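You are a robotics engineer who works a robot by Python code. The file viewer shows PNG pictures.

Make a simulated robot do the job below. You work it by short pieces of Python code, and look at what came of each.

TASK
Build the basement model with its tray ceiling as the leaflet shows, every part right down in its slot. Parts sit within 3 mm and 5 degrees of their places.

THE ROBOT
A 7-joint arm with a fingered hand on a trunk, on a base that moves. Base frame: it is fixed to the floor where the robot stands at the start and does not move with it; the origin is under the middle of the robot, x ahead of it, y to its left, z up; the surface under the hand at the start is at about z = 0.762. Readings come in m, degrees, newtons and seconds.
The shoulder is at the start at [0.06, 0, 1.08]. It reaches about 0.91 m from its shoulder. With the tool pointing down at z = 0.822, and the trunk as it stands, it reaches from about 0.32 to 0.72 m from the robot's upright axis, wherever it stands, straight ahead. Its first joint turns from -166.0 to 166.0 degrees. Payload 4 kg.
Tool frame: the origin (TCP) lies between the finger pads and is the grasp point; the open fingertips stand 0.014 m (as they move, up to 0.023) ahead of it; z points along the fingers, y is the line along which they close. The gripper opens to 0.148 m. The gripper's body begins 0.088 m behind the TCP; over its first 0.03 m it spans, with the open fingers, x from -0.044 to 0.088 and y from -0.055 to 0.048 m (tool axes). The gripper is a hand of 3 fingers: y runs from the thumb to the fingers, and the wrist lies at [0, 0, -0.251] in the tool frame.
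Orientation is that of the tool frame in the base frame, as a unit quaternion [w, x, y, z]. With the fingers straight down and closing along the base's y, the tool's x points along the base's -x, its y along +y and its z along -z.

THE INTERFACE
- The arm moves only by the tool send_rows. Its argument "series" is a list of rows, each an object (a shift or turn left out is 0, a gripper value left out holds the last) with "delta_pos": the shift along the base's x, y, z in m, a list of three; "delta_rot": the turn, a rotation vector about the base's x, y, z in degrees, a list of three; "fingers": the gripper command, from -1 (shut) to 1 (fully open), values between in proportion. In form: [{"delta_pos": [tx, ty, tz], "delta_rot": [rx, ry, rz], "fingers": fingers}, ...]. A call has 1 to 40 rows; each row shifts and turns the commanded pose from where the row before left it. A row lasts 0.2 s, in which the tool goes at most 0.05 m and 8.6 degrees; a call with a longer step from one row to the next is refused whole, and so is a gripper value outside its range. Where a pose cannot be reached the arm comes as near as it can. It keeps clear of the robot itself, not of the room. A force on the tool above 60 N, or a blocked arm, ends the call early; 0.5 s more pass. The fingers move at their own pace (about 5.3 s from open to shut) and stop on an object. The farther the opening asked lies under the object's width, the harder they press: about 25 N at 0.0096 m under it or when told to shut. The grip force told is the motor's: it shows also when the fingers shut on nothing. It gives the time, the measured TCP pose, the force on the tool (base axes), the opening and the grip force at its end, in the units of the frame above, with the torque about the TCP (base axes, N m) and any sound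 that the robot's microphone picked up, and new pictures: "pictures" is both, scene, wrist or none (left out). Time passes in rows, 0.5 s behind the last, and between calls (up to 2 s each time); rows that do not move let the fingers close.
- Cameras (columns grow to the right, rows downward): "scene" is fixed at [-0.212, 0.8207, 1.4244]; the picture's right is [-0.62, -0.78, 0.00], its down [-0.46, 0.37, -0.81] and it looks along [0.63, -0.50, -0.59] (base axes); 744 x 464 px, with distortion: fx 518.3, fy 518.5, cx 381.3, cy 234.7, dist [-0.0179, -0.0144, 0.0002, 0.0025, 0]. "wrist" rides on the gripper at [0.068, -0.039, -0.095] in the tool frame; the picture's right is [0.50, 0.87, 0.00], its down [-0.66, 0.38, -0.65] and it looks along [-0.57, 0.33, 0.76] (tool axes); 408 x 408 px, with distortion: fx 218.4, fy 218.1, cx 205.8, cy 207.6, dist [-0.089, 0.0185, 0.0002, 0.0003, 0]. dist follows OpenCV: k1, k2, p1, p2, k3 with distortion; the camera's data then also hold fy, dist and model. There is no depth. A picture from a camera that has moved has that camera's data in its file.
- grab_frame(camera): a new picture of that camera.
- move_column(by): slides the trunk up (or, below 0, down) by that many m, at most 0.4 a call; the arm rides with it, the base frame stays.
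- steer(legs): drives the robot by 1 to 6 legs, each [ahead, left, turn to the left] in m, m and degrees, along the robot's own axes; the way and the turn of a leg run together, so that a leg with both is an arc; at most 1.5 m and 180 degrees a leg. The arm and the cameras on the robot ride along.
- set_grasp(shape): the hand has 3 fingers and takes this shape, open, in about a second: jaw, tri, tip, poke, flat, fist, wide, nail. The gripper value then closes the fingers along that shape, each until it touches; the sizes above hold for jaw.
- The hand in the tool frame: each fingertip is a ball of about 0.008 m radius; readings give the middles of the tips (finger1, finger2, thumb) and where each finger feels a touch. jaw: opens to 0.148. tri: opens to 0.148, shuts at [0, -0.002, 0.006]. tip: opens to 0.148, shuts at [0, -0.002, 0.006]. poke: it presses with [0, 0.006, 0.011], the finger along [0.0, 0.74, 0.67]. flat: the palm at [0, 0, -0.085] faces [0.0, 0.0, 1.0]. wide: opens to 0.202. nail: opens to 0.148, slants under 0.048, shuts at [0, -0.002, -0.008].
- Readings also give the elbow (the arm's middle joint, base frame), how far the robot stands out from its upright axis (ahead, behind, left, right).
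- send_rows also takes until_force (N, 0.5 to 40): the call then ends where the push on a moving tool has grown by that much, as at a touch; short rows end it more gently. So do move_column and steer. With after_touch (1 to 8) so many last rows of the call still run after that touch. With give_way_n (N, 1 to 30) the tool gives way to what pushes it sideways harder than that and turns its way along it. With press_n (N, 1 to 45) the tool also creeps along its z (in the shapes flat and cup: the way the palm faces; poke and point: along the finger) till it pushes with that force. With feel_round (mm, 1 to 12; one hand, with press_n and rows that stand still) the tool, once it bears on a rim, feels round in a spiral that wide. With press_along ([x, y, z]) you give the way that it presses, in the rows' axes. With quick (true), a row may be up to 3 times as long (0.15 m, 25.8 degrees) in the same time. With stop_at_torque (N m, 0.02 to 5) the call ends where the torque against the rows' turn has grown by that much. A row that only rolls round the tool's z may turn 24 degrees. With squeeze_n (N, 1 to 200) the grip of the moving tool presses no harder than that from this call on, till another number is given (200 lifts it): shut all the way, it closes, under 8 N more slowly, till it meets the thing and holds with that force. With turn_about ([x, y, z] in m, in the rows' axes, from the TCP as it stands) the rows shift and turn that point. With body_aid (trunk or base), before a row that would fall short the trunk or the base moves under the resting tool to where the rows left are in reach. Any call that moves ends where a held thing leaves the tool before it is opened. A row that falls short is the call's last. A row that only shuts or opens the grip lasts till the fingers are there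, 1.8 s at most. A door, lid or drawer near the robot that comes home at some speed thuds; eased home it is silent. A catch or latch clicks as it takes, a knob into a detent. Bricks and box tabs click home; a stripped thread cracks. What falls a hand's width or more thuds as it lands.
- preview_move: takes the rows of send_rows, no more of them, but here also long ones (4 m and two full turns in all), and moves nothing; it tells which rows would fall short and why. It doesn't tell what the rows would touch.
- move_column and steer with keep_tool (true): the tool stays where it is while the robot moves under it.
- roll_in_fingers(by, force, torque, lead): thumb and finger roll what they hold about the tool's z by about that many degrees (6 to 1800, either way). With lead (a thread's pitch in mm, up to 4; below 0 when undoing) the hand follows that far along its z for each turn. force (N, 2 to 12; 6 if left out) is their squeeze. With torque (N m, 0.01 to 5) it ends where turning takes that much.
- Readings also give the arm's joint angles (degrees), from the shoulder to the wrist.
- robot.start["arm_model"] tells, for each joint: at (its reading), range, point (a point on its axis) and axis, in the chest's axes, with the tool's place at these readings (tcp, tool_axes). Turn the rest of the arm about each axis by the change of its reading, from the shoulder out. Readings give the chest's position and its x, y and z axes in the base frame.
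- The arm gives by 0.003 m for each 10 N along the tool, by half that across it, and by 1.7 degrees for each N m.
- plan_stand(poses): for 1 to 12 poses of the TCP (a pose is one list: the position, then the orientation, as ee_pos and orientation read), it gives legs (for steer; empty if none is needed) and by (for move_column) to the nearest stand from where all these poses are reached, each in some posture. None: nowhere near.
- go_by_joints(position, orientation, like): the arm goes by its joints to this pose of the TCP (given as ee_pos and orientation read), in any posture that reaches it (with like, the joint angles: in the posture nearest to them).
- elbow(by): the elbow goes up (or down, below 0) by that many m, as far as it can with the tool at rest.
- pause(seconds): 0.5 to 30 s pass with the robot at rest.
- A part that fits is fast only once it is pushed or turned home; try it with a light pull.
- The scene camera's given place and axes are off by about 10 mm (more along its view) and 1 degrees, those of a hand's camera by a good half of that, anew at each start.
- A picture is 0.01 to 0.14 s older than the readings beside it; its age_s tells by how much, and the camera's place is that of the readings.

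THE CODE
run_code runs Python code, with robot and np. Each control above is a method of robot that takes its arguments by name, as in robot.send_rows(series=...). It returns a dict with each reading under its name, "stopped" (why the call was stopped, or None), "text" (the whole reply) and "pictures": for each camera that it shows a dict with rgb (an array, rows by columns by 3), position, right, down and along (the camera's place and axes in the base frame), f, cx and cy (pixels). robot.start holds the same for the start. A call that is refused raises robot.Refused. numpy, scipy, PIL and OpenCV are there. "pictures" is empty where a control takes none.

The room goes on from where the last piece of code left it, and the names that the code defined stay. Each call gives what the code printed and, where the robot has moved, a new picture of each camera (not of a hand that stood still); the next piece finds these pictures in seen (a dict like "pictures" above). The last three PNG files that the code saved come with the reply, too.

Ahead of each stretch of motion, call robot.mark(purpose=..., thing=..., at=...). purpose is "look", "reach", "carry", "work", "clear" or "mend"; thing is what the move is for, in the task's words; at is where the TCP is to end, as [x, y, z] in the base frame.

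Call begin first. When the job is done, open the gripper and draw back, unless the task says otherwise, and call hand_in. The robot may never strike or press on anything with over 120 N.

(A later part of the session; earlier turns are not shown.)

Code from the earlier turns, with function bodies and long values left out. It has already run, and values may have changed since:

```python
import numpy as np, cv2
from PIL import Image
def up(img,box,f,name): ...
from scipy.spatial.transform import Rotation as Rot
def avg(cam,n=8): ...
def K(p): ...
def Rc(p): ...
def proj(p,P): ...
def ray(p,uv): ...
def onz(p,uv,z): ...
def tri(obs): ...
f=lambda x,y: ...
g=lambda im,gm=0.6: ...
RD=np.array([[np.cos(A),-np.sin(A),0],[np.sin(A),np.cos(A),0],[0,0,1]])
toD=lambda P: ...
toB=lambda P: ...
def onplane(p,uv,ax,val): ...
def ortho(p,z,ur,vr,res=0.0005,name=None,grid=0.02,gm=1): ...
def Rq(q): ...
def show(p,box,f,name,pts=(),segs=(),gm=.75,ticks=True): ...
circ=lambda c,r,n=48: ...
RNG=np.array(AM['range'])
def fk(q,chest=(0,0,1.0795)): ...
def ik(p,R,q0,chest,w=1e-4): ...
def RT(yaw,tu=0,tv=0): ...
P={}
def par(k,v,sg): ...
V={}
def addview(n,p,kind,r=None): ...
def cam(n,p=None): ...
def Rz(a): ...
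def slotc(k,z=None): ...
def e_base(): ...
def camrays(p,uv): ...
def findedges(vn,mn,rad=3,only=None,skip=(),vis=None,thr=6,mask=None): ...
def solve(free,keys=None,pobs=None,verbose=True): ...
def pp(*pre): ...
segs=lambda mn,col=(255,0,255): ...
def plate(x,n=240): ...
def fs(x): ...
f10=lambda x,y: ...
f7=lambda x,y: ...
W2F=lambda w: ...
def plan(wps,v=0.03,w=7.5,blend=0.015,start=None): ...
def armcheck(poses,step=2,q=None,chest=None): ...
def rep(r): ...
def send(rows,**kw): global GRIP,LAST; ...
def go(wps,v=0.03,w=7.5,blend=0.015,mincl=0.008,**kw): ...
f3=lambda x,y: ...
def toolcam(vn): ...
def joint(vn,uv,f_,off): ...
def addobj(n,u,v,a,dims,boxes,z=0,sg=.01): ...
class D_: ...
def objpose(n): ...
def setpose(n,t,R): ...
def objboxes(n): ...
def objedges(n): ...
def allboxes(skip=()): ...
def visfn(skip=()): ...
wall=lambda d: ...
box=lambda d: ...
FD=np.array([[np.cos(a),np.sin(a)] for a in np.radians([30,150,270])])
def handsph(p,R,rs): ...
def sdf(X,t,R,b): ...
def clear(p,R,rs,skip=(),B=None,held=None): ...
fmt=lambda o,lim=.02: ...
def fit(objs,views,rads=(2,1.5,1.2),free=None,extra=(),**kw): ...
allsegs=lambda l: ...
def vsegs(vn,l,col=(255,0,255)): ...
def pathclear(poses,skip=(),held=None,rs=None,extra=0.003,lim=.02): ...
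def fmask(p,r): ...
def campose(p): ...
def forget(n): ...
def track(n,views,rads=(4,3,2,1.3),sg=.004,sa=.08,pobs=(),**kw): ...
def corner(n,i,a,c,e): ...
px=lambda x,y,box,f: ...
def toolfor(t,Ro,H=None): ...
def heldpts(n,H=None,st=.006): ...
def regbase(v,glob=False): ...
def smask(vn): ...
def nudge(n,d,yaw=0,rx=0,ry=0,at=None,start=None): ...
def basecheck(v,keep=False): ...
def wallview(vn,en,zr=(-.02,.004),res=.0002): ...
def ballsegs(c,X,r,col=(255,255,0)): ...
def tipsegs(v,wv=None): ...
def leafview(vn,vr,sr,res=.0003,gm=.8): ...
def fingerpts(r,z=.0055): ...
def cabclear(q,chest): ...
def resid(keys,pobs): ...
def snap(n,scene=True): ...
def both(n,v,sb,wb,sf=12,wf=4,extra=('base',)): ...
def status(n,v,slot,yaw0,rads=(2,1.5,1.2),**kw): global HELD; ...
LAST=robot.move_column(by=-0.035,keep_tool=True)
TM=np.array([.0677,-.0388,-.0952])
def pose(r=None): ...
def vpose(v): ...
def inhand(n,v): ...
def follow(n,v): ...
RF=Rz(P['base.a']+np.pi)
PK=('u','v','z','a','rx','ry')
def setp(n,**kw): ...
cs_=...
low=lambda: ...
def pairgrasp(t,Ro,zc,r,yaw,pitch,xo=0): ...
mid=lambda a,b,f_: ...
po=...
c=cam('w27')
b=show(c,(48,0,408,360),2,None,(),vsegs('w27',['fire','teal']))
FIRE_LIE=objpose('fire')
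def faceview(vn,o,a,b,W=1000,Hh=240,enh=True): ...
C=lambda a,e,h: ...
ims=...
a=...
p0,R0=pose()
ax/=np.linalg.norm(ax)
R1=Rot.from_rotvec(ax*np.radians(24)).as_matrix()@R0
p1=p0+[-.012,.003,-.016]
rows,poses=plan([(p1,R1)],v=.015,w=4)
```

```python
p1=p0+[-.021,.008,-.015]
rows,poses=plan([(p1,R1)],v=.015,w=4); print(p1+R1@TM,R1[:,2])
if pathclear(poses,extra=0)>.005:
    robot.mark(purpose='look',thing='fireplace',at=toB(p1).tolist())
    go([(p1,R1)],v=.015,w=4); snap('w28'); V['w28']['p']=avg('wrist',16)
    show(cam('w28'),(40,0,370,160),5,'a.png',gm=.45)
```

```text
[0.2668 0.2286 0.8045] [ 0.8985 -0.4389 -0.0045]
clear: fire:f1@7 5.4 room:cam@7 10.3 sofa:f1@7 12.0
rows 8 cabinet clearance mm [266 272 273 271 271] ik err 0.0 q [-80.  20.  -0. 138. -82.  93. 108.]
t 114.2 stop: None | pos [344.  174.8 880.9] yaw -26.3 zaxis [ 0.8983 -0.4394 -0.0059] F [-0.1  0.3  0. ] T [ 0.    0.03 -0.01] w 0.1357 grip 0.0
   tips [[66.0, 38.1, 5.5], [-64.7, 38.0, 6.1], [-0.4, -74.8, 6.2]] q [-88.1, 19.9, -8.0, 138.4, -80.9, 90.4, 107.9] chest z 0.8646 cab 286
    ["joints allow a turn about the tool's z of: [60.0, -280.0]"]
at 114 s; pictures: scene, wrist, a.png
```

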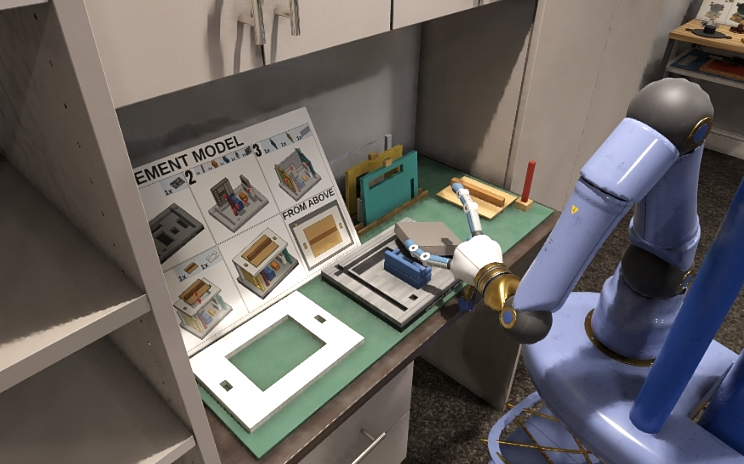

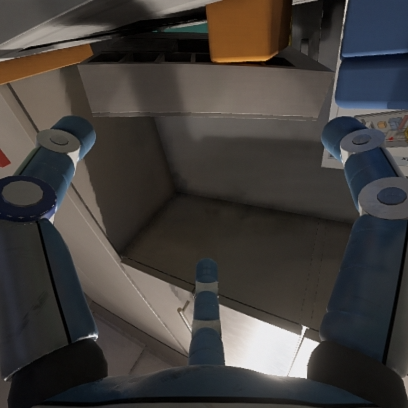

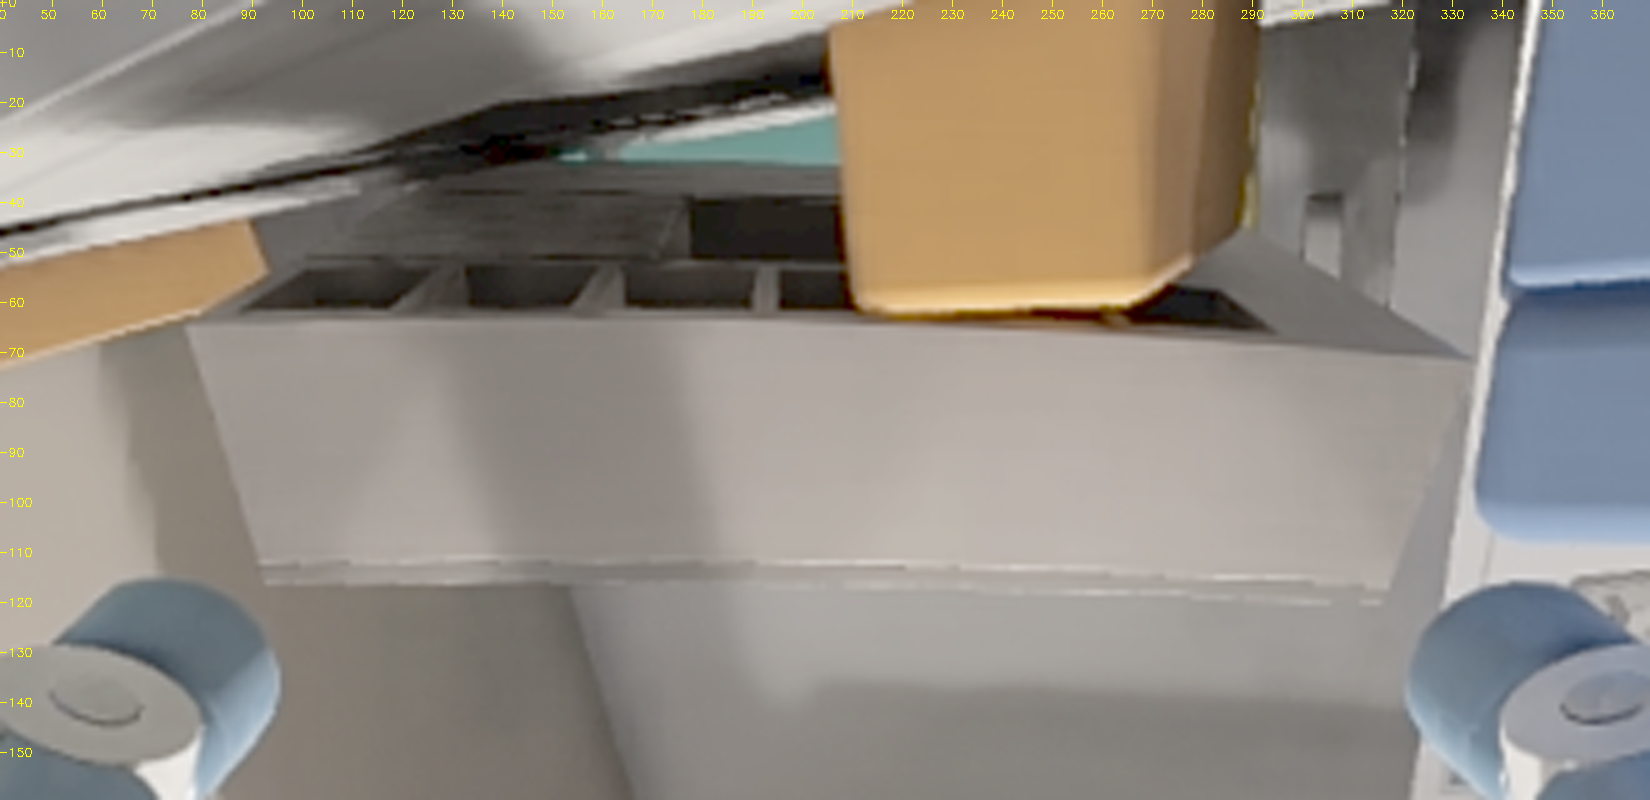

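```python
t,Ro=FIRE_LIE; ctr=t+Ro[:,2]*P['fire.h']/2; Rn=np.c_[Ro[:,0],-Ro[:,2],Ro[:,1]]
setp('fire',x=.0216,y=.1001,h=.1055); setpose('fire',ctr-Rn[:,2]*.05275,Rn); t,Ro=objpose('fire'); print(t,Ro)
c=cam('w28'); print([onplane(c,[(121,263),(200,296),(318,342)],0,u) for u in (.44,)])
chs=np.array(LAST['chest position'])
for yaw in (30,-210):
  for pitch in (15,25,35,45,55):
    pg,Rg=pairgrasp(t,Ro,.0935,.064,yaw,pitch,-.0015)
    best=None
    for j7 in (-120,0,120):
        q,e=ik(toB(pg),RD@Rg,np.array([10,0,0,130,50,60,j7]),chs)
        if best is None or e<best[1]-1e-5: best=(q,e)
    print(yaw,pitch,np.round(pg,3),fmt(clear(pg,Rg,.074,skip=('fire',)),.03),np.round(best[0]),'%.1f'%(best[1]*1e3),np.round(pg-Rg[:,2]*.251,3))
```

```text
[0.424  0.2054 0.8294] [[-0.0037  0.8888 -0.4583]
 [ 0.2213 -0.4462 -0.8672]
 [-0.9752 -0.1046 -0.195 ]]
[array([[ 0.44  , -0.2054,  1.2542],
       [ 0.44  ,  0.0417,  1.2606],
       [ 0.44  ,  0.2891,  1.2714]])]
30 15 [0.383 0.119 0.845] plate:f2 1.3 room:f2 20.4 [  15.   21.    0.  146.   93.   85. -101.] 0.0 [ 0.272 -0.105  0.861]
30 25 [0.385 0.124 0.845] plate:f2 2.0 room:f2 20.5 [ 12.  12.   0. 145.  89.  75. -90.] 0.0 [ 0.281 -0.096  0.904]
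30 35 [0.388 0.13  0.844] plate:f2 2.8 room:f2 20.8 [  8.   6.   0. 142.  83.  66. -78.] 0.0 [ 0.294 -0.081  0.944]
30 45 [0.39  0.134 0.842] plate:f2 3.6 room:f2 21.2 [  3.   1.   0. 138.  74.  58. -64.] 0.0 [ 0.309 -0.059  0.981]
30 55 [0.392 0.139 0.839] plate:f2 4.5 room:f2 21.8 [ -2.  -0.   0. 133.  62.  53. -48.] 0.0 [ 0.327 -0.031  1.012]
-210 15 [0.383 0.119 0.845] room:cam -20.4 plate:th 1.3 [ -95.  -84.  -93.  146.   16.   11. -160.] 0.0 [ 0.272 -0.105  0.861]
-210 25 [0.385 0.124 0.845] room:cam -0.4 plate:th 2.0 [-98. -84. -83. 145. -43.  16. -94.] 0.0 [ 0.281 -0.096  0.904]
-210 35 [0.388 0.13  0.844] plate:th 2.8 room:cam 20.2 [-103.  -84.  -75.  142.  -59.   29.  -70.] 0.0 [ 0.294 -0.081  0.944]
-210 45 [0.39  0.134 0.842] plate:th 3.6 room:th 21.2 [-110.  -84.  -68.  138.  -64.   43.  -60.] 0.0 [ 0.309 -0.059  0.981]
-210 55 [0.392 0.139 0.839] plate:th 4.5 room:th 21.8 [  -2.   -0.    0.  133.   62.   53. -168.] 0.0 [ 0.327 -0.031  1.012]
at 114 s; pictures: none, as the robot has not moved
```

```python
def cabclear(q,chest):
    _,_,pts,_=fk(q,chest); pts=toD(pts); m=9
    for a,b,r0,r1 in ((pts[1],pts[3],.06,.055),(pts[3],pts[4],.055,.048),(pts[4],pts[5],.044,.040)):
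        X=np.linspace(a,b,20)
        for cu,cz in ((0.421,1.218),(0.388,1.24)):
            du=cu-X[:,0]; dz=cz-X[:,2]
            d=np.where((du>0)&(dz>0),np.hypot(du,dz),np.maximum(du,dz))-np.linspace(r0,r1,20); m=min(m,d.min())
    return m
def qtrace(poses,step=2,q=None):
    q=np.array(LAST['joint angles'] if q is None else q)
    for p,R,_ in poses[step-1::step]+poses[-1:]:
        q,e=ik(toB(p),RD@R,q,np.array(LAST['chest position'])); print(np.round(q),'%.1f'%(e*1e3),np.round(p-R[:,2]*.251,2))
pg,Rg=pairgrasp(t,Ro,.0935,.064,30,28,-.002); p0,R0=pose()
print(np.degrees(Rot.from_matrix(Rg@R0.T).as_rotvec()))
wps=[((.35,.16,.925),mid(R0,Rg,.15)),((.37,.13,.935),mid(R0,Rg,.8)),(pg-Ro[:,0]*.04,Rg)]
rows,poses=plan(wps,v=.02,w=7); pathclear(poses,extra=0); qtrace(poses); print(robot.preview_move(series=rows)['text'])
```

```text
[108.4319  49.8078  40.3094]
clear: fire:f1@0 7.9 room:cam@0 13.7 sofa:f1@0 15.5
[-80.  10.  -1. 141. -83.  87. 105.] 0.0 [0.12 0.27 0.93]
[-77.  -5.  -0. 143. -82.  76. 100.] 0.0 [0.12 0.23 0.99]
[-72. -16.  -0. 145. -81.  63.  98.] 0.0 [0.13 0.19 1.03]
[-63. -26.  -1. 146. -78.  46.  93.] 0.0 [0.14 0.14 1.05]
[-50. -32.  -2. 147. -65.  25.  79.] 0.0 [0.16 0.1  1.07]
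[-47. -35. -12. 146. -26.  13.  38.] 0.0 [0.18 0.05 1.07]
[-20. -30.  -8. 145.  64.  29. -50.] 0.0 [ 0.2  -0.    1.07]
[  1. -20.  -2. 144.  78.  52. -65.] 0.0 [ 0.23 -0.04  1.04]
[ 10.  -6.  -1. 143.  83.  67. -73.] 0.0 [ 0.27 -0.08  0.99]
[ 13.   3.  -0. 141.  83.  74. -77.] 0.0 [ 0.28 -0.1   0.96]
[ 13.   3.  -0. 141.  83.  74. -77.] 0.0 [ 0.28 -0.1   0.96]
every row is in reach
fingertips at the last pose, as now bent (base frame): [[0.381, 0.192, 0.954], [0.422, 0.144, 0.839], [0.299, 0.185, 0.852]]
at 114 s; pictures: scene, wrist
```

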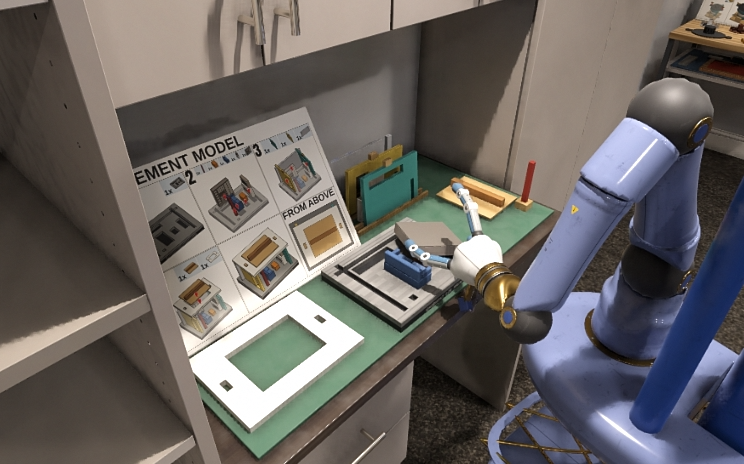

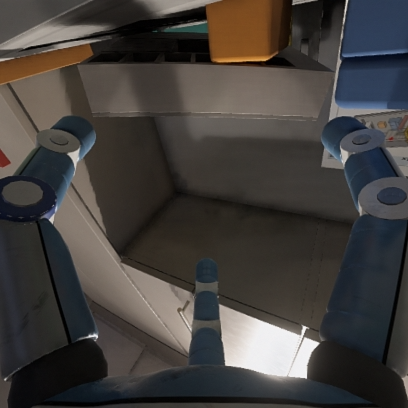

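```python
Rm=mid(R0,Rg,.5); ax=np.cross(Rm[:,2],[0,0,-1]); ax/=np.linalg.norm(ax); Rm=Rot.from_rotvec(ax*np.radians(32)).as_matrix()@Rm
wps=[((.35,.165,.92),mid(R0,Rm,.3)),((.37,.14,.92),Rm),(pg-Ro[:,0]*.04,Rg)]
rows,poses=plan(wps,v=.02,w=7); qtrace(poses,4)
if pathclear(poses,extra=0)>.005:
    robot.mark(purpose='mend',thing='fireplace',at=toB(pg).tolist())
    go(wps,v=.02,w=7); snap('w29'); print(wps[-1][0],pose()[0]); regbase('w29')
    track('fire',['s26','w27','w29'],(3,2,1.2),sg=.005)
    both(['fire'],'29',(380,170,520,295),(0,0,408,408),6,2)
```

```text
[-77.  -2.  -1. 136. -73.  77.  89.] 0.0 [0.14 0.26 1.01]
[-61. -15.  -1. 129. -50.  57.  62.] 0.0 [0.19 0.2  1.1 ]
[-37. -17.  -3. 123.  -7.  48.  19.] 0.0 [0.26 0.11 1.14]
[-12. -17.  -3. 133.  46.  45. -33.] 0.0 [ 0.27 -0.    1.09]
[  9.  -3.  -1. 140.  79.  67. -70.] 0.0 [ 0.28 -0.09  0.99]
[ 13.   3.  -0. 141.  83.  74. -77.] 0.0 [ 0.28 -0.1   0.96]
clear: fire:f1@0 7.5 room:cam@0 13.6 sofa:f1@0 14.9
rows 22 cabinet clearance mm [274 274 251 201 152 117 124 148 182 202 197 197] ik err 0.0 q [ 13.   3.  -0. 141.  83.  74. -77.]
t 119.0 stop: None | pos [385.3 116.3 882.1] yaw -107.4 zaxis [ 0.3999  0.8695 -0.29  ] F [ 1.4  1.  -0.7] T [-0.02  0.   -0.01] w 0.1357 grip 0.1
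   tips [[64.7, 38.5, 5.7], [-64.7, 38.0, 6.1], [-0.4, -74.8, 6.2]] q [-95.4, -74.9, -75.9, 141.4, -23.0, 20.2, 16.8] chest z 0.8648 cab 255
    ["joints allow a turn about the tool's z of: [240.0, -210.0]"]
[0.3861 0.117  0.8842] [0.3862 0.1172 0.8825]
w29.tx 0.2±0.3; w29.rx 0.1±0.8; w29.ty 0.5±0.2; w29.ry 0.5±0.9; w29.tz -0.5±0.2; w29.rz -0.6±0.7
n 219 median px 0.11913031014977936
fire pos [423.7 205.7 829.6] yaw,rx,ry [-123.84  -10.73  100.76] sd [0.12 0.1  0.1  0.18 0.15 0.09]
at 119 s; pictures: scene, wrist, a.png
```

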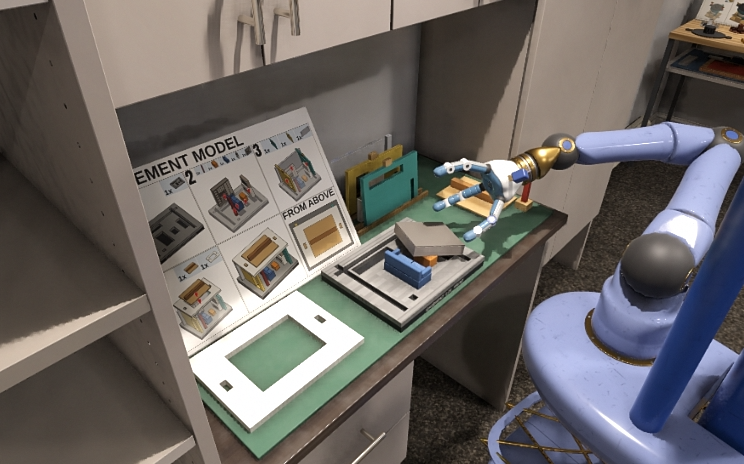

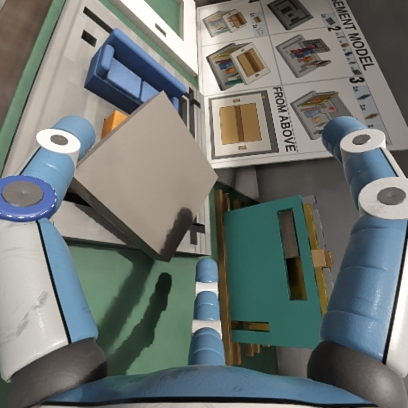

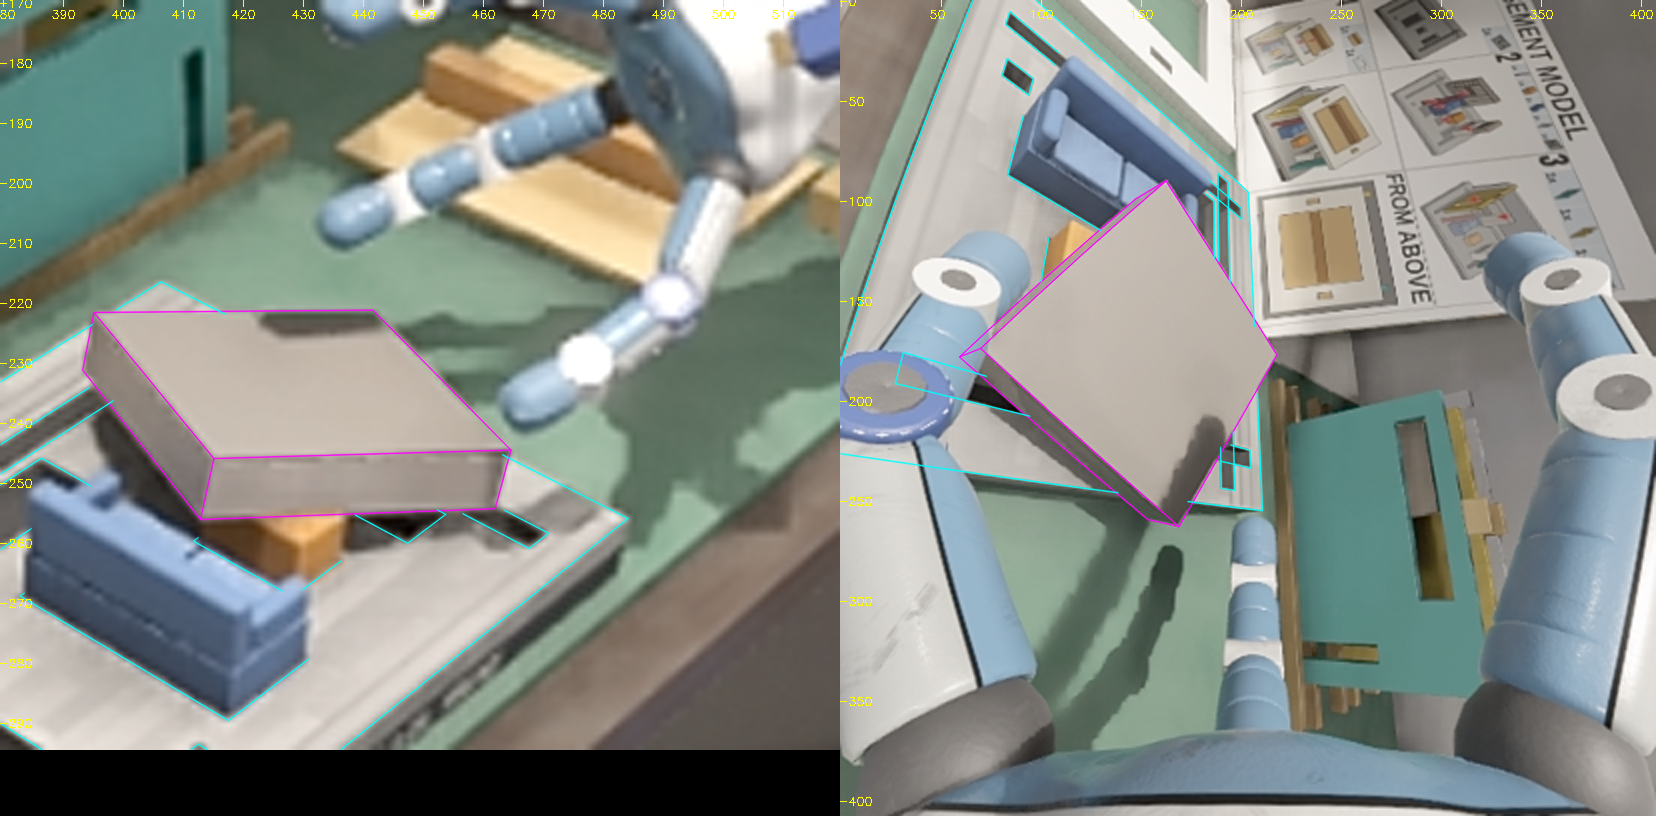

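```python
def dik(q,p,R,chest,wt=np.ones(7),n=12):
    q=np.array(q,float)
    for i in range(n+4):
        a,Ra,pts,axs=fk(q,chest); e=np.r_[p-a,Rot.from_matrix(R@Ra.T).as_rotvec()]
        J=np.vstack([np.cross(axs,a-pts).T,axs.T]); dq=np.degrees((J.T*wt[:,None])@np.linalg.solve((J*wt)@J.T+1e-6*np.eye(6),e/max(n-i,1)))
        q=np.clip(q+dq,RNG[:,0],RNG[:,1])
    return q,np.linalg.norm(e[:3])
q=V['w28']['r']['joint angles']
for p,R,_ in poses: q,e=dik(q,toB(p),RD@R,chs)
print(np.round(q),LAST['joint angles'])
def qtrace(poses,step=3):
    q=np.array(LAST['joint angles']); ch=np.array(LAST['chest position'])
    for i,(p,R,_) in enumerate(poses):
        q,e=dik(q,toB(p),RD@R,ch,n=4)
        if i%step==step-1 or i==len(poses)-1: print(i,np.round(q),'%.1f'%(e*1e3),'elbow',np.round(toD(fk(q,ch)[2][3]),2),'wrist',np.round(p-R[:,2]*.251,2),'cab %.0f'%(cabclear(q,ch)*1e3))
t,Ro=objpose('fire'); pg,Rg=pairgrasp(t,Ro,.0935,.064,30,28,-.0025)
H=(Rg.T@(t-pg),Rg.T@Ro)
# pinch point path and hand turn
pin=np.r_[-FD[0]*.032,.0055]; Rup=RT(-150+.6)
tf=lambda X,R:(np.array(X)-R@pin,R)
X0=pg+Rg@pin; print(X0)
Rv=RT(-150+58)
w2=[(pg,Rg),tf(X0+[0,0,.035],mid(Rg,Rv,.25)),tf(X0+[.003,.012,.075],mid(Rg,Rv,.6)),tf((.37,.17,.93),RT(-110,10)),tf((.36,.22,.94),RT(-150,20))]
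rows,poses=plan(w2,v=.015,w=5); qtrace(poses); print(robot.preview_move(series=rows[:40])['text'])
```

```text
[-96. -76. -75. 141. -26.  20.  20.] [-95.4, -74.9, -75.9, 141.4, -23.0, 20.2, 16.8]
[0.381  0.124  0.8137]
2 [-97. -74. -81. 143. -25.  16.  16.] 0.0 elbow [ 0.06 -0.33  0.96] wrist [ 0.29 -0.09  0.93] cab 275
5 [-98. -60. -74. 139. -21.  22.  23.] 0.0 elbow [ 0.07 -0.29  1.04] wrist [ 0.3  -0.07  0.99] cab 219
8 [-100.  -45.  -67.  130.  -17.   35.   31.] 0.0 elbow [ 0.07 -0.23  1.11] wrist [ 0.32 -0.02  1.06] cab 147
11 [-105.  -32.  -66.  118.  -14.   49.   37.] 0.0 elbow [ 0.09 -0.16  1.16] wrist [0.34 0.04 1.12] cab 88
14 [-109.  -18.  -67.  110.  -12.   59.   45.] 0.0 elbow [ 0.08 -0.09  1.19] wrist [0.34 0.1  1.16] cab 55
17 [-113.   -1.  -75.  100.   -4.   68.   49.] 0.0 elbow [0.06 0.01 1.2 ] wrist [0.35 0.17 1.18] cab 32
20 [-115.    2.  -76.   98.   -4.   70.   63.] 0.0 elbow [0.06 0.03 1.2 ] wrist [0.34 0.2  1.19] cab 32
23 [-118.   -3.  -72.   99.  -13.   69.   86.] 0.0 elbow [0.07 0.   1.2 ] wrist [0.32 0.21 1.19] cab 44
26 [-117.   -4.  -67.  100.  -18.   68.  105.] 0.0 elbow [ 0.07 -0.    1.2 ] wrist [0.3  0.22 1.19] cab 56
27 [-117.   -4.  -66.  100.  -19.   68.  108.] 0.0 elbow [ 0.07 -0.    1.2 ] wrist [0.3  0.22 1.19] cab 58
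every row is in reach
fingertips at the last pose, as now bent (base frame): [[0.425, 0.28, 0.977], [0.329, 0.201, 0.938], [0.311, 0.33, 0.939]]
at 119 s; pictures: scene, wrist
```

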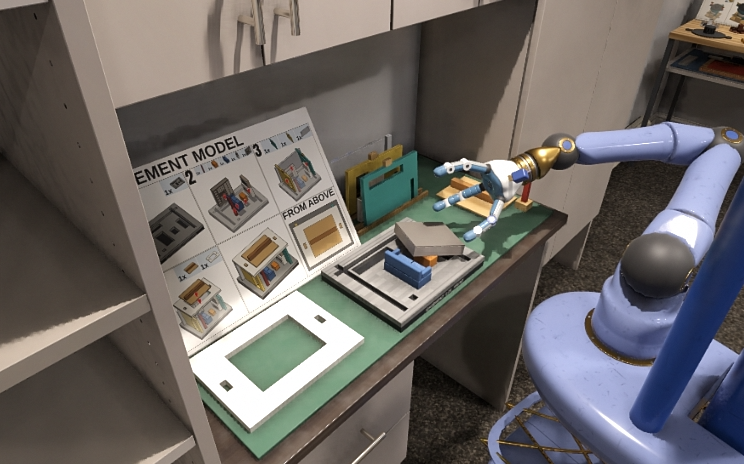

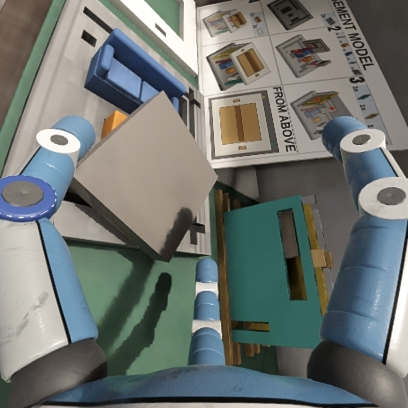

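```python
def armcheck(poses,step=2,q=None,chest=None):
    q=np.array(LAST['joint angles'] if q is None else q); ch=np.array(LAST['chest position'] if chest is None else chest); cl=[];es=[]
    for p,R,_ in poses:
        q,e=dik(q,toB(p),RD@R,ch,n=3); cl.append(cabclear(q,ch)); es.append(e)
    print('rows',len(poses),'cabinet mm',np.int32(np.array(cl[::step])*1000),'min %.0f'%(min(cl)*1000),'ik err %.1f'%(max(es)*1000),'q',np.round(q))
    return min(cl)
rows,poses=plan([(pg,Rg)],v=.01)
if pathclear(poses,rs=.075)>.0015:
    go([(pg,Rg)],v=.01,until_force=4); print(pg,pose()[0])
    if np.linalg.norm(pose()[0]-pg)<.003:
        send([{'fingers':W2F(w_)} for w_ in (.126,.118,.112,.107)]+[{},{},{}],squeeze_n=6)
    snap('w30'); regbase('w30'); track('fire',['s30','w30'],(3,2,1.2)); HELD=inhand('fire','w30'); both(['fire'],'30',(380,170,520,295),(0,0,408,408),6,2)
```

```text
clear: plate:f2@5 2.9 fire:th@4 4.6
rows 6 cabinet mm [259 273 287] min 259 ik err 0.0 q [-98. -76. -83. 144. -27.  15.  14.]
t 121.0 stop: None | pos [385.  124.8 845.8] yaw -107.6 zaxis [ 0.3995  0.8725 -0.2814] F [-0.1 -0.2 -0.3] T [0.01 0.02 0.02] w 0.1357 grip 0.0
   tips [[64.7, 38.5, 5.7], [-64.7, 38.0, 6.1], [-0.4, -74.8, 6.2]] q [-97.6, -76.4, -83.3, 143.9, -26.2, 14.9, 13.5] chest z 0.8648 cab 290
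    ["joints allow a turn about the tool's z of: [250.0, -200.0]"]
[0.3857 0.126  0.8458] [0.3857 0.1259 0.8462]
t 123.9 stop: None | pos [385.  124.7 845.9] yaw -107.6 zaxis [ 0.4002  0.8719 -0.2821] F [-0.4 -0.  -1. ] T [ 0.02 -0.    0.01] w 0.1109 grip 5.7
   tips [[50.9, 29.0, 6.9], [-57.3, 32.8, 5.8], [0.0, -64.6, 6.1]] q [-97.5, -76.4, -83.3, 143.9, -26.2, 14.9, 13.6] chest z 0.8648 cab 290
    ['mean force: [-0.13, 0.11, -0.19]', 'touch: [-, [-0.054, 0.0275, 0.0062], [-0.0029, -0.0585, 0.0029]]', "joints allow a turn about the tool's z of: [250.0, -200.0]"]
w30.tx 0.2±0.2; w30.rx 0.6±0.8; w30.ty -0.1±0.2; w30.ry -0.2±0.9; w30.tz 0.1±0.1; w30.rz -0.1±0.8
n 127 median px 0.08654153308109028
fire pos [425.  204.4 828.5] yaw,rx,ry [-125.12  -12.19   99.34] sd [0.14 0.12 0.16 0.23 0.27 0.17]
in hand [ 6.1  5.6 89.4]
at 124 s; pictures: scene, wrist, a.png
```

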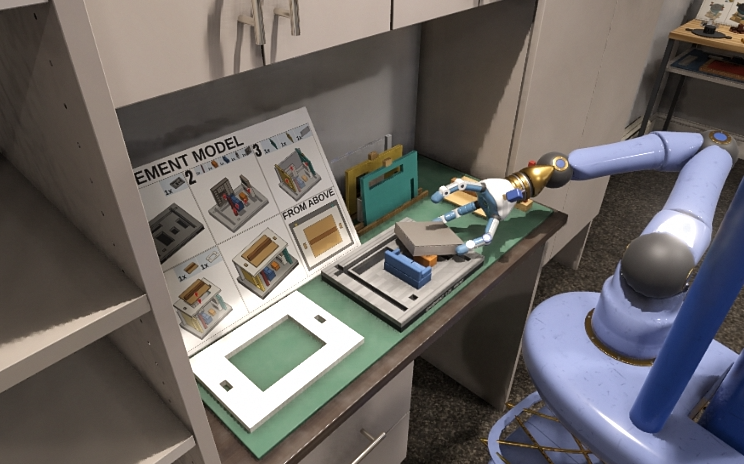

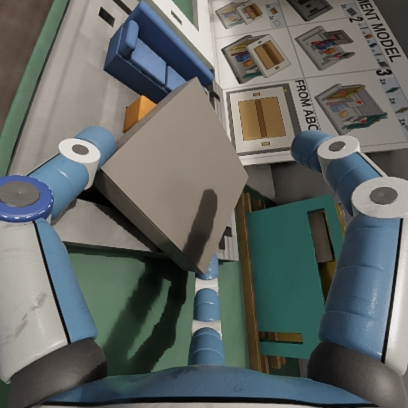

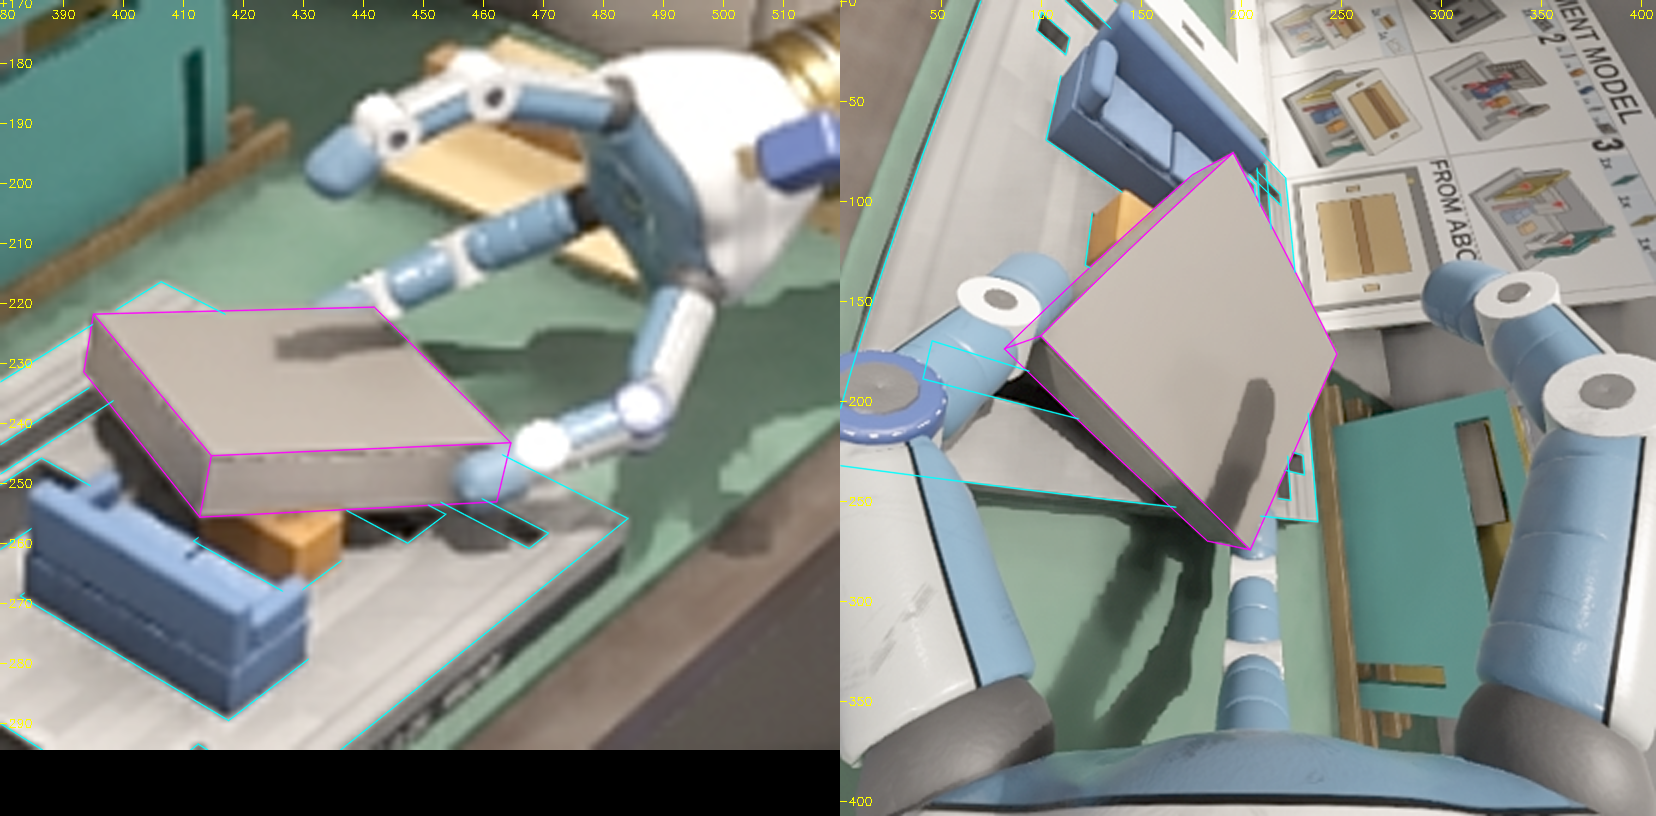

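```python
p0,R0=pose(); X0=p0+R0@pin
wps=[tf(X0+[0,0,.04],mid(R0,Rv,.12)),tf(X0+[0,.006,.085],mid(R0,Rv,.4)),tf(X0+[-.004,.008,.115],mid(R0,Rv,.8))]
rows,poses=plan(wps,v=.012,w=4)
pathclear(poses[1:],skip=('fire',),held=heldpts('fire'),rs=.065)
go(wps,v=.012,w=4); snap('w31'); follow('fire','w31'); regbase('w31'); both(['fire'],'31',(380,130,520,275),(0,0,408,408),5,2)
```

```text
clear: table:held@0 4.2 plate:held@0 4.2 sofa:held@0 11.3
rows 18 cabinet mm [281 243 202 161 123  91  64  40  22] min 19 ik err 0.0 q [-117.  -18.  -76.  101.  -10.   71.   36.]
t 128.1 stop: None | pos [392.2 156.1 942.7] yaw -92.5 zaxis [ 0.1083  0.2287 -0.9674] F [ 0.4  0.8 -1.3] T [0.01 0.02 0.03] w 0.1056 grip 2.0
   tips [[47.8, 27.3, 6.7], [-54.9, 34.0, 5.5], [0.3, -63.0, 6.1]] q [-117.5, -19.0, -75.4, 101.4, -11.3, 71.0, 37.1] chest z 0.8645 cab 19
    ['touch: [-, [-0.0522, 0.0299, 0.0057], [-0.003, -0.058, 0.0043]]', "joints allow a turn about the tool's z of: [150.0, -250.0]"]
w31.tx 0.5±0.3; w31.rx 0.0±1.1; w31.ty -0.7±0.3; w31.ry 0.8±1.0; w31.tz 0.4±0.2; w31.rz -1.1±1.0
at 128 s; pictures: scene, wrist, a.png
```

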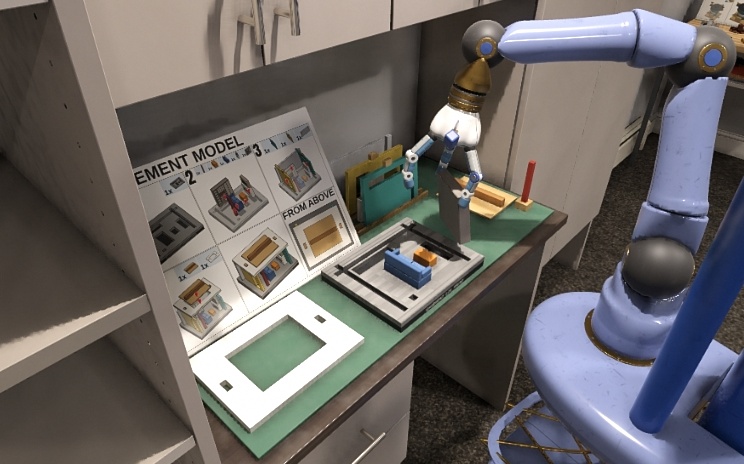

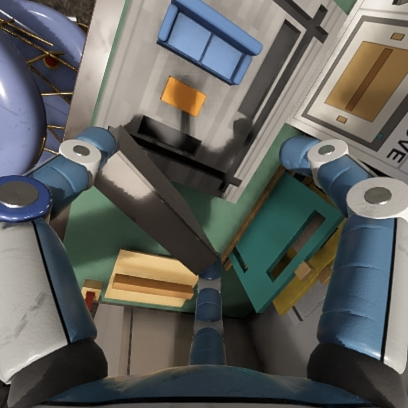

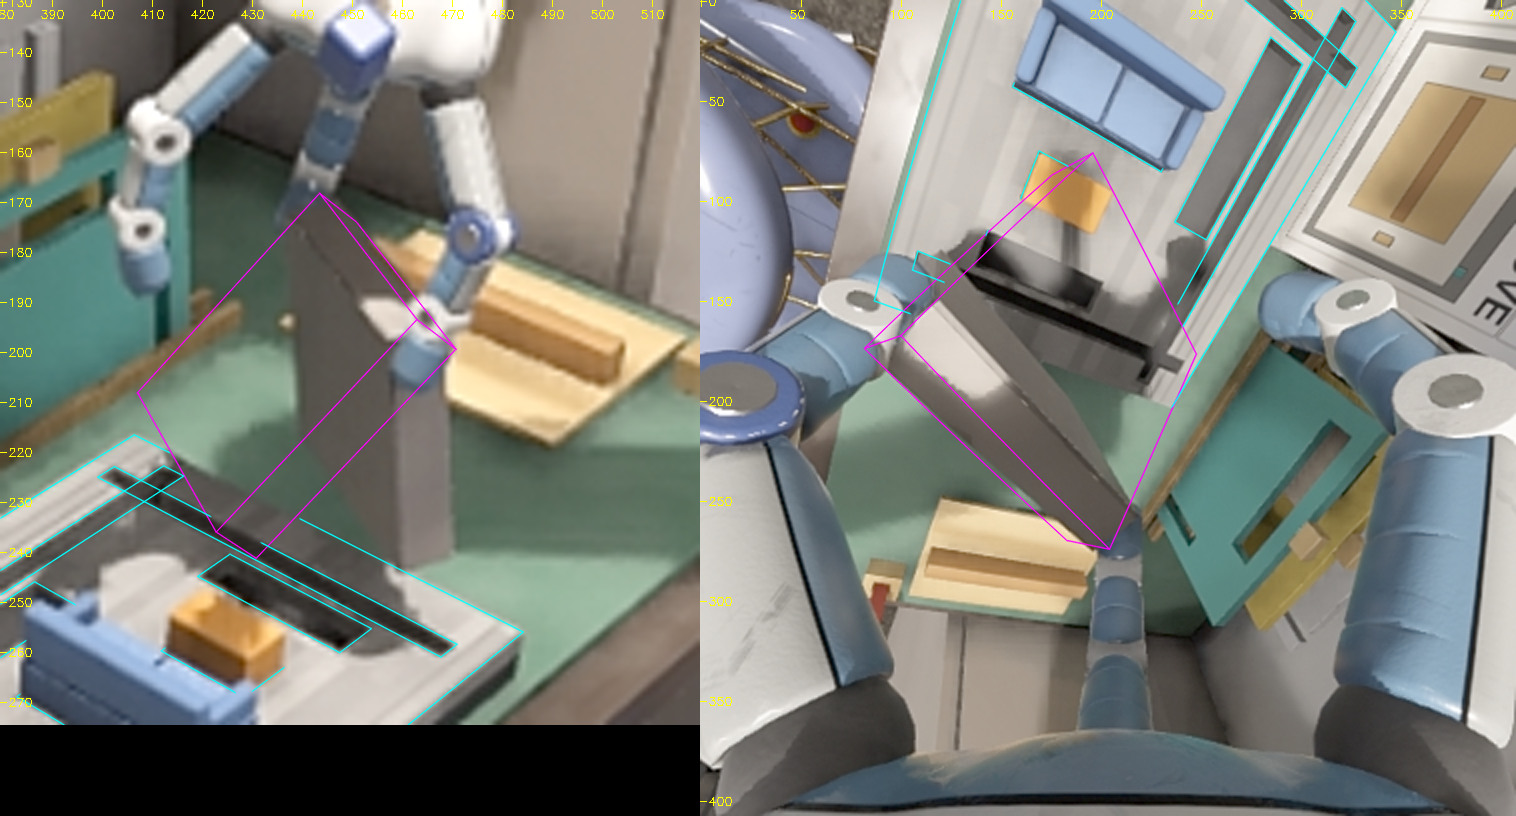

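```python
p0,R0=pose(); X0=p0+R0@pin; t,Ro=objpose('fire')
y=Ro[:,1]; z=np.array([0,0,1.])-y*y[2]; z/=np.linalg.norm(z); Rn=np.c_[np.cross(y,z),y,z]; setpose('fire',X0+Rn@Ro.T@(t-X0),Rn)
po=[('s31',corner('fire',0,*k),px(x,y_,(380,130),5),2) for k,x,y_ in [((0,0,0),399,571),((1,0,0),455,556),((0,1,0),299,447),((0,1,1),284,219)]]+[('w31',corner('fire',0,*k),px(x-700,y_,(0,0),2),4) for k,x,y_ in [((0,0,1),926,296),((0,1,1),1134,521),((1,1,1),1104,549),((0,0,0),939,248)]]
track('fire',['s31','w31'],(2,1.5,1.2),sg=.01,sa=.2,pobs=po); HELD=inhand('fire','w31'); both(['fire'],'31',(380,130,520,275),(0,0,408,408),5,2)
t,Ro=objpose('fire'); print([np.round((p0+R0@np.array(x)-t)@Ro*1000,1) for x in LAST['fingertips']],Ro[:,2])
pe,Re=toolfor(slotc('fire')+[0,0,.01],RF); print(pe,Re[:,2])
```

```text
n 99 median px 0.14084815268195353
fire pos [367.8 119.8 836.8] yaw,rx,ry [-119.62   -0.7    -8.21] sd [0.32 0.29 0.5  0.14 0.43 0.11]
in hand [-61.1 -33.8  92.2]
[array([-81.8,   3.7, 127.3]), array([-0.8, 57.7, 93.9]), array([ -3.9, -53.9,  95.5])] [0.0812 0.1181 0.9897]
[0.4782 0.2613 0.9169] [ 0.3887  0.0115 -0.9213]
at 128 s; pictures: a.png
```

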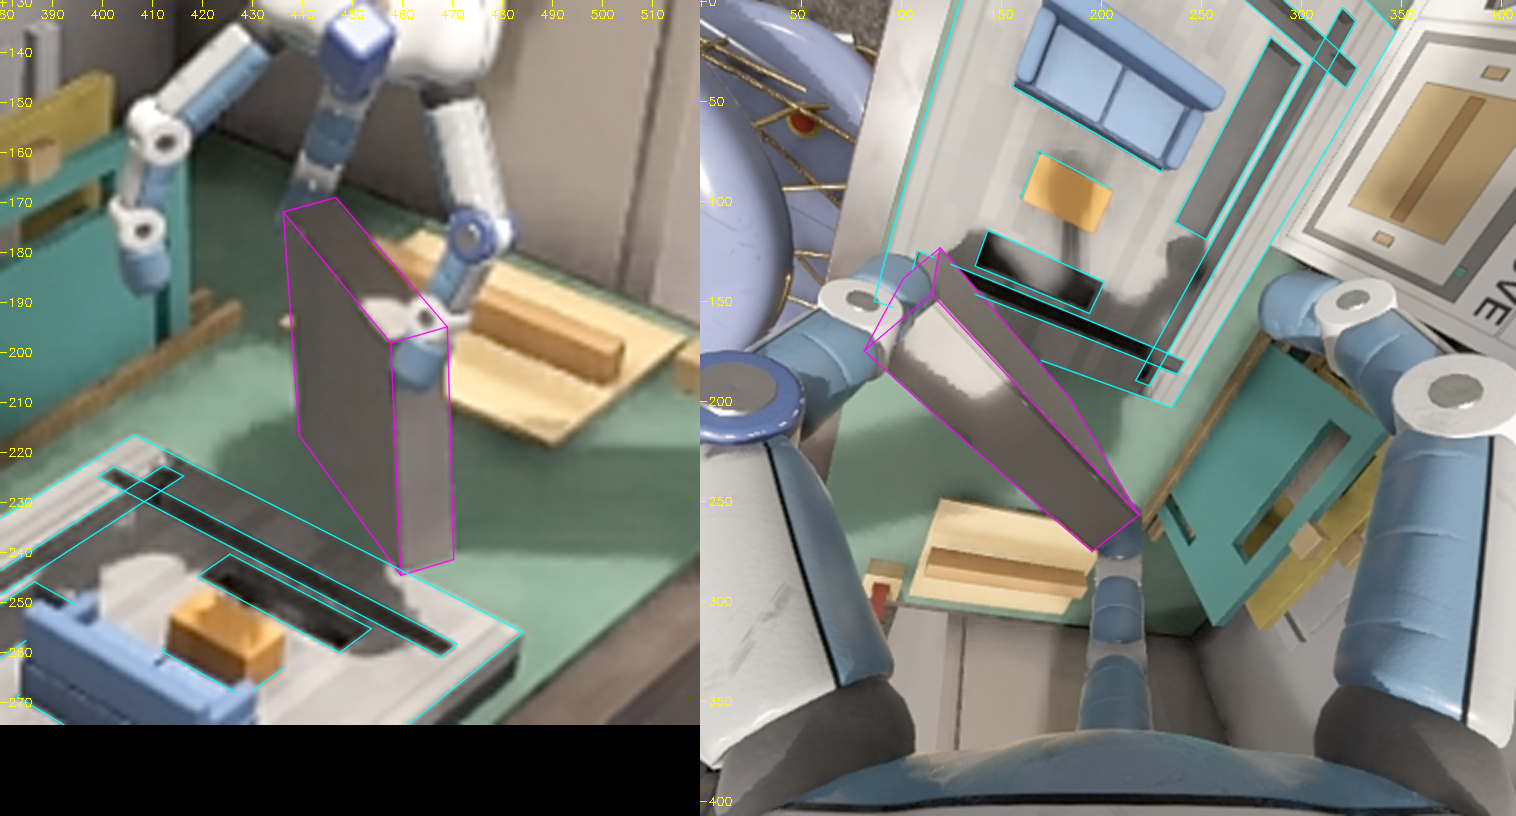

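```python
pa,Ra=toolfor([.425,.125,.826],Rz(np.radians(205))); pb,Rb=toolfor([.452,.18,.811],RF); pe,Re=toolfor(slotc('fire')+[0.002,0,.009],RF)
wps=[(pa,Ra,.101),(pb,Rb),(pe,Re)]
rows,poses=plan(wps,v=.018,w=5)
if pathclear(poses,skip=('fire',),held=heldpts('fire'),rs=[.055,.064,.064])>.006:
    go(wps,v=.018,w=5,squeeze_n=8); print(pe)
    status('fire','32','fire',180,rads=(5,3,2,1.2)); both(['fire'],'32',(320,165,440,295),(0,0,408,408),6,2)
```

```text
clear: plate:held@18 9.0 table:held@9 13.4 sofa:held@12 18.2
rows 19 cabinet mm [19 22 27 31 35 35 34 36 39 40] min 19 ik err 0.0 q [-95.  27. -70.  89.  19.  60.  79.]
t 132.4 stop: None | pos [479.7 260.  915.1] yaw -153.3 zaxis [ 0.3854  0.0179 -0.9226] F [0.2 0.7 0.1] T [-0.01 -0.01  0.01] w 0.1026 grip 0.0
   tips [[51.0, 28.7, 6.4], [-51.5, 29.3, 6.3], [0.1, -59.7, 6.3]] q [-94.0, 25.5, -67.8, 89.5, 17.6, 59.0, 80.1] chest z 0.8652 cab 41
    ["joints allow a turn about the tool's z of: [120.0, -270.0]"]
[0.4802 0.2613 0.9159]
w32.tx 1.1±0.3; w32.rx 1.0±1.0; w32.ty -0.2±0.3; w32.ry 1.2±1.1; w32.tz -0.6±0.2; w32.rz 0.2±1.0
n 68 median px 0.33504683808767755
fire pos [450.5 263.8 800.2] yaw,rx,ry [-179.58   -0.08    0.15] sd [0.16 0.31 0.36 0.2  0.43 0.13]
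in hand [-62.5 -35.3  94.5]
   ERR mm [0.91 0.74 5.34] yaw -0.22 tool [480.2 260.7 915. ]
at 132 s; pictures: scene, wrist, a.png
```

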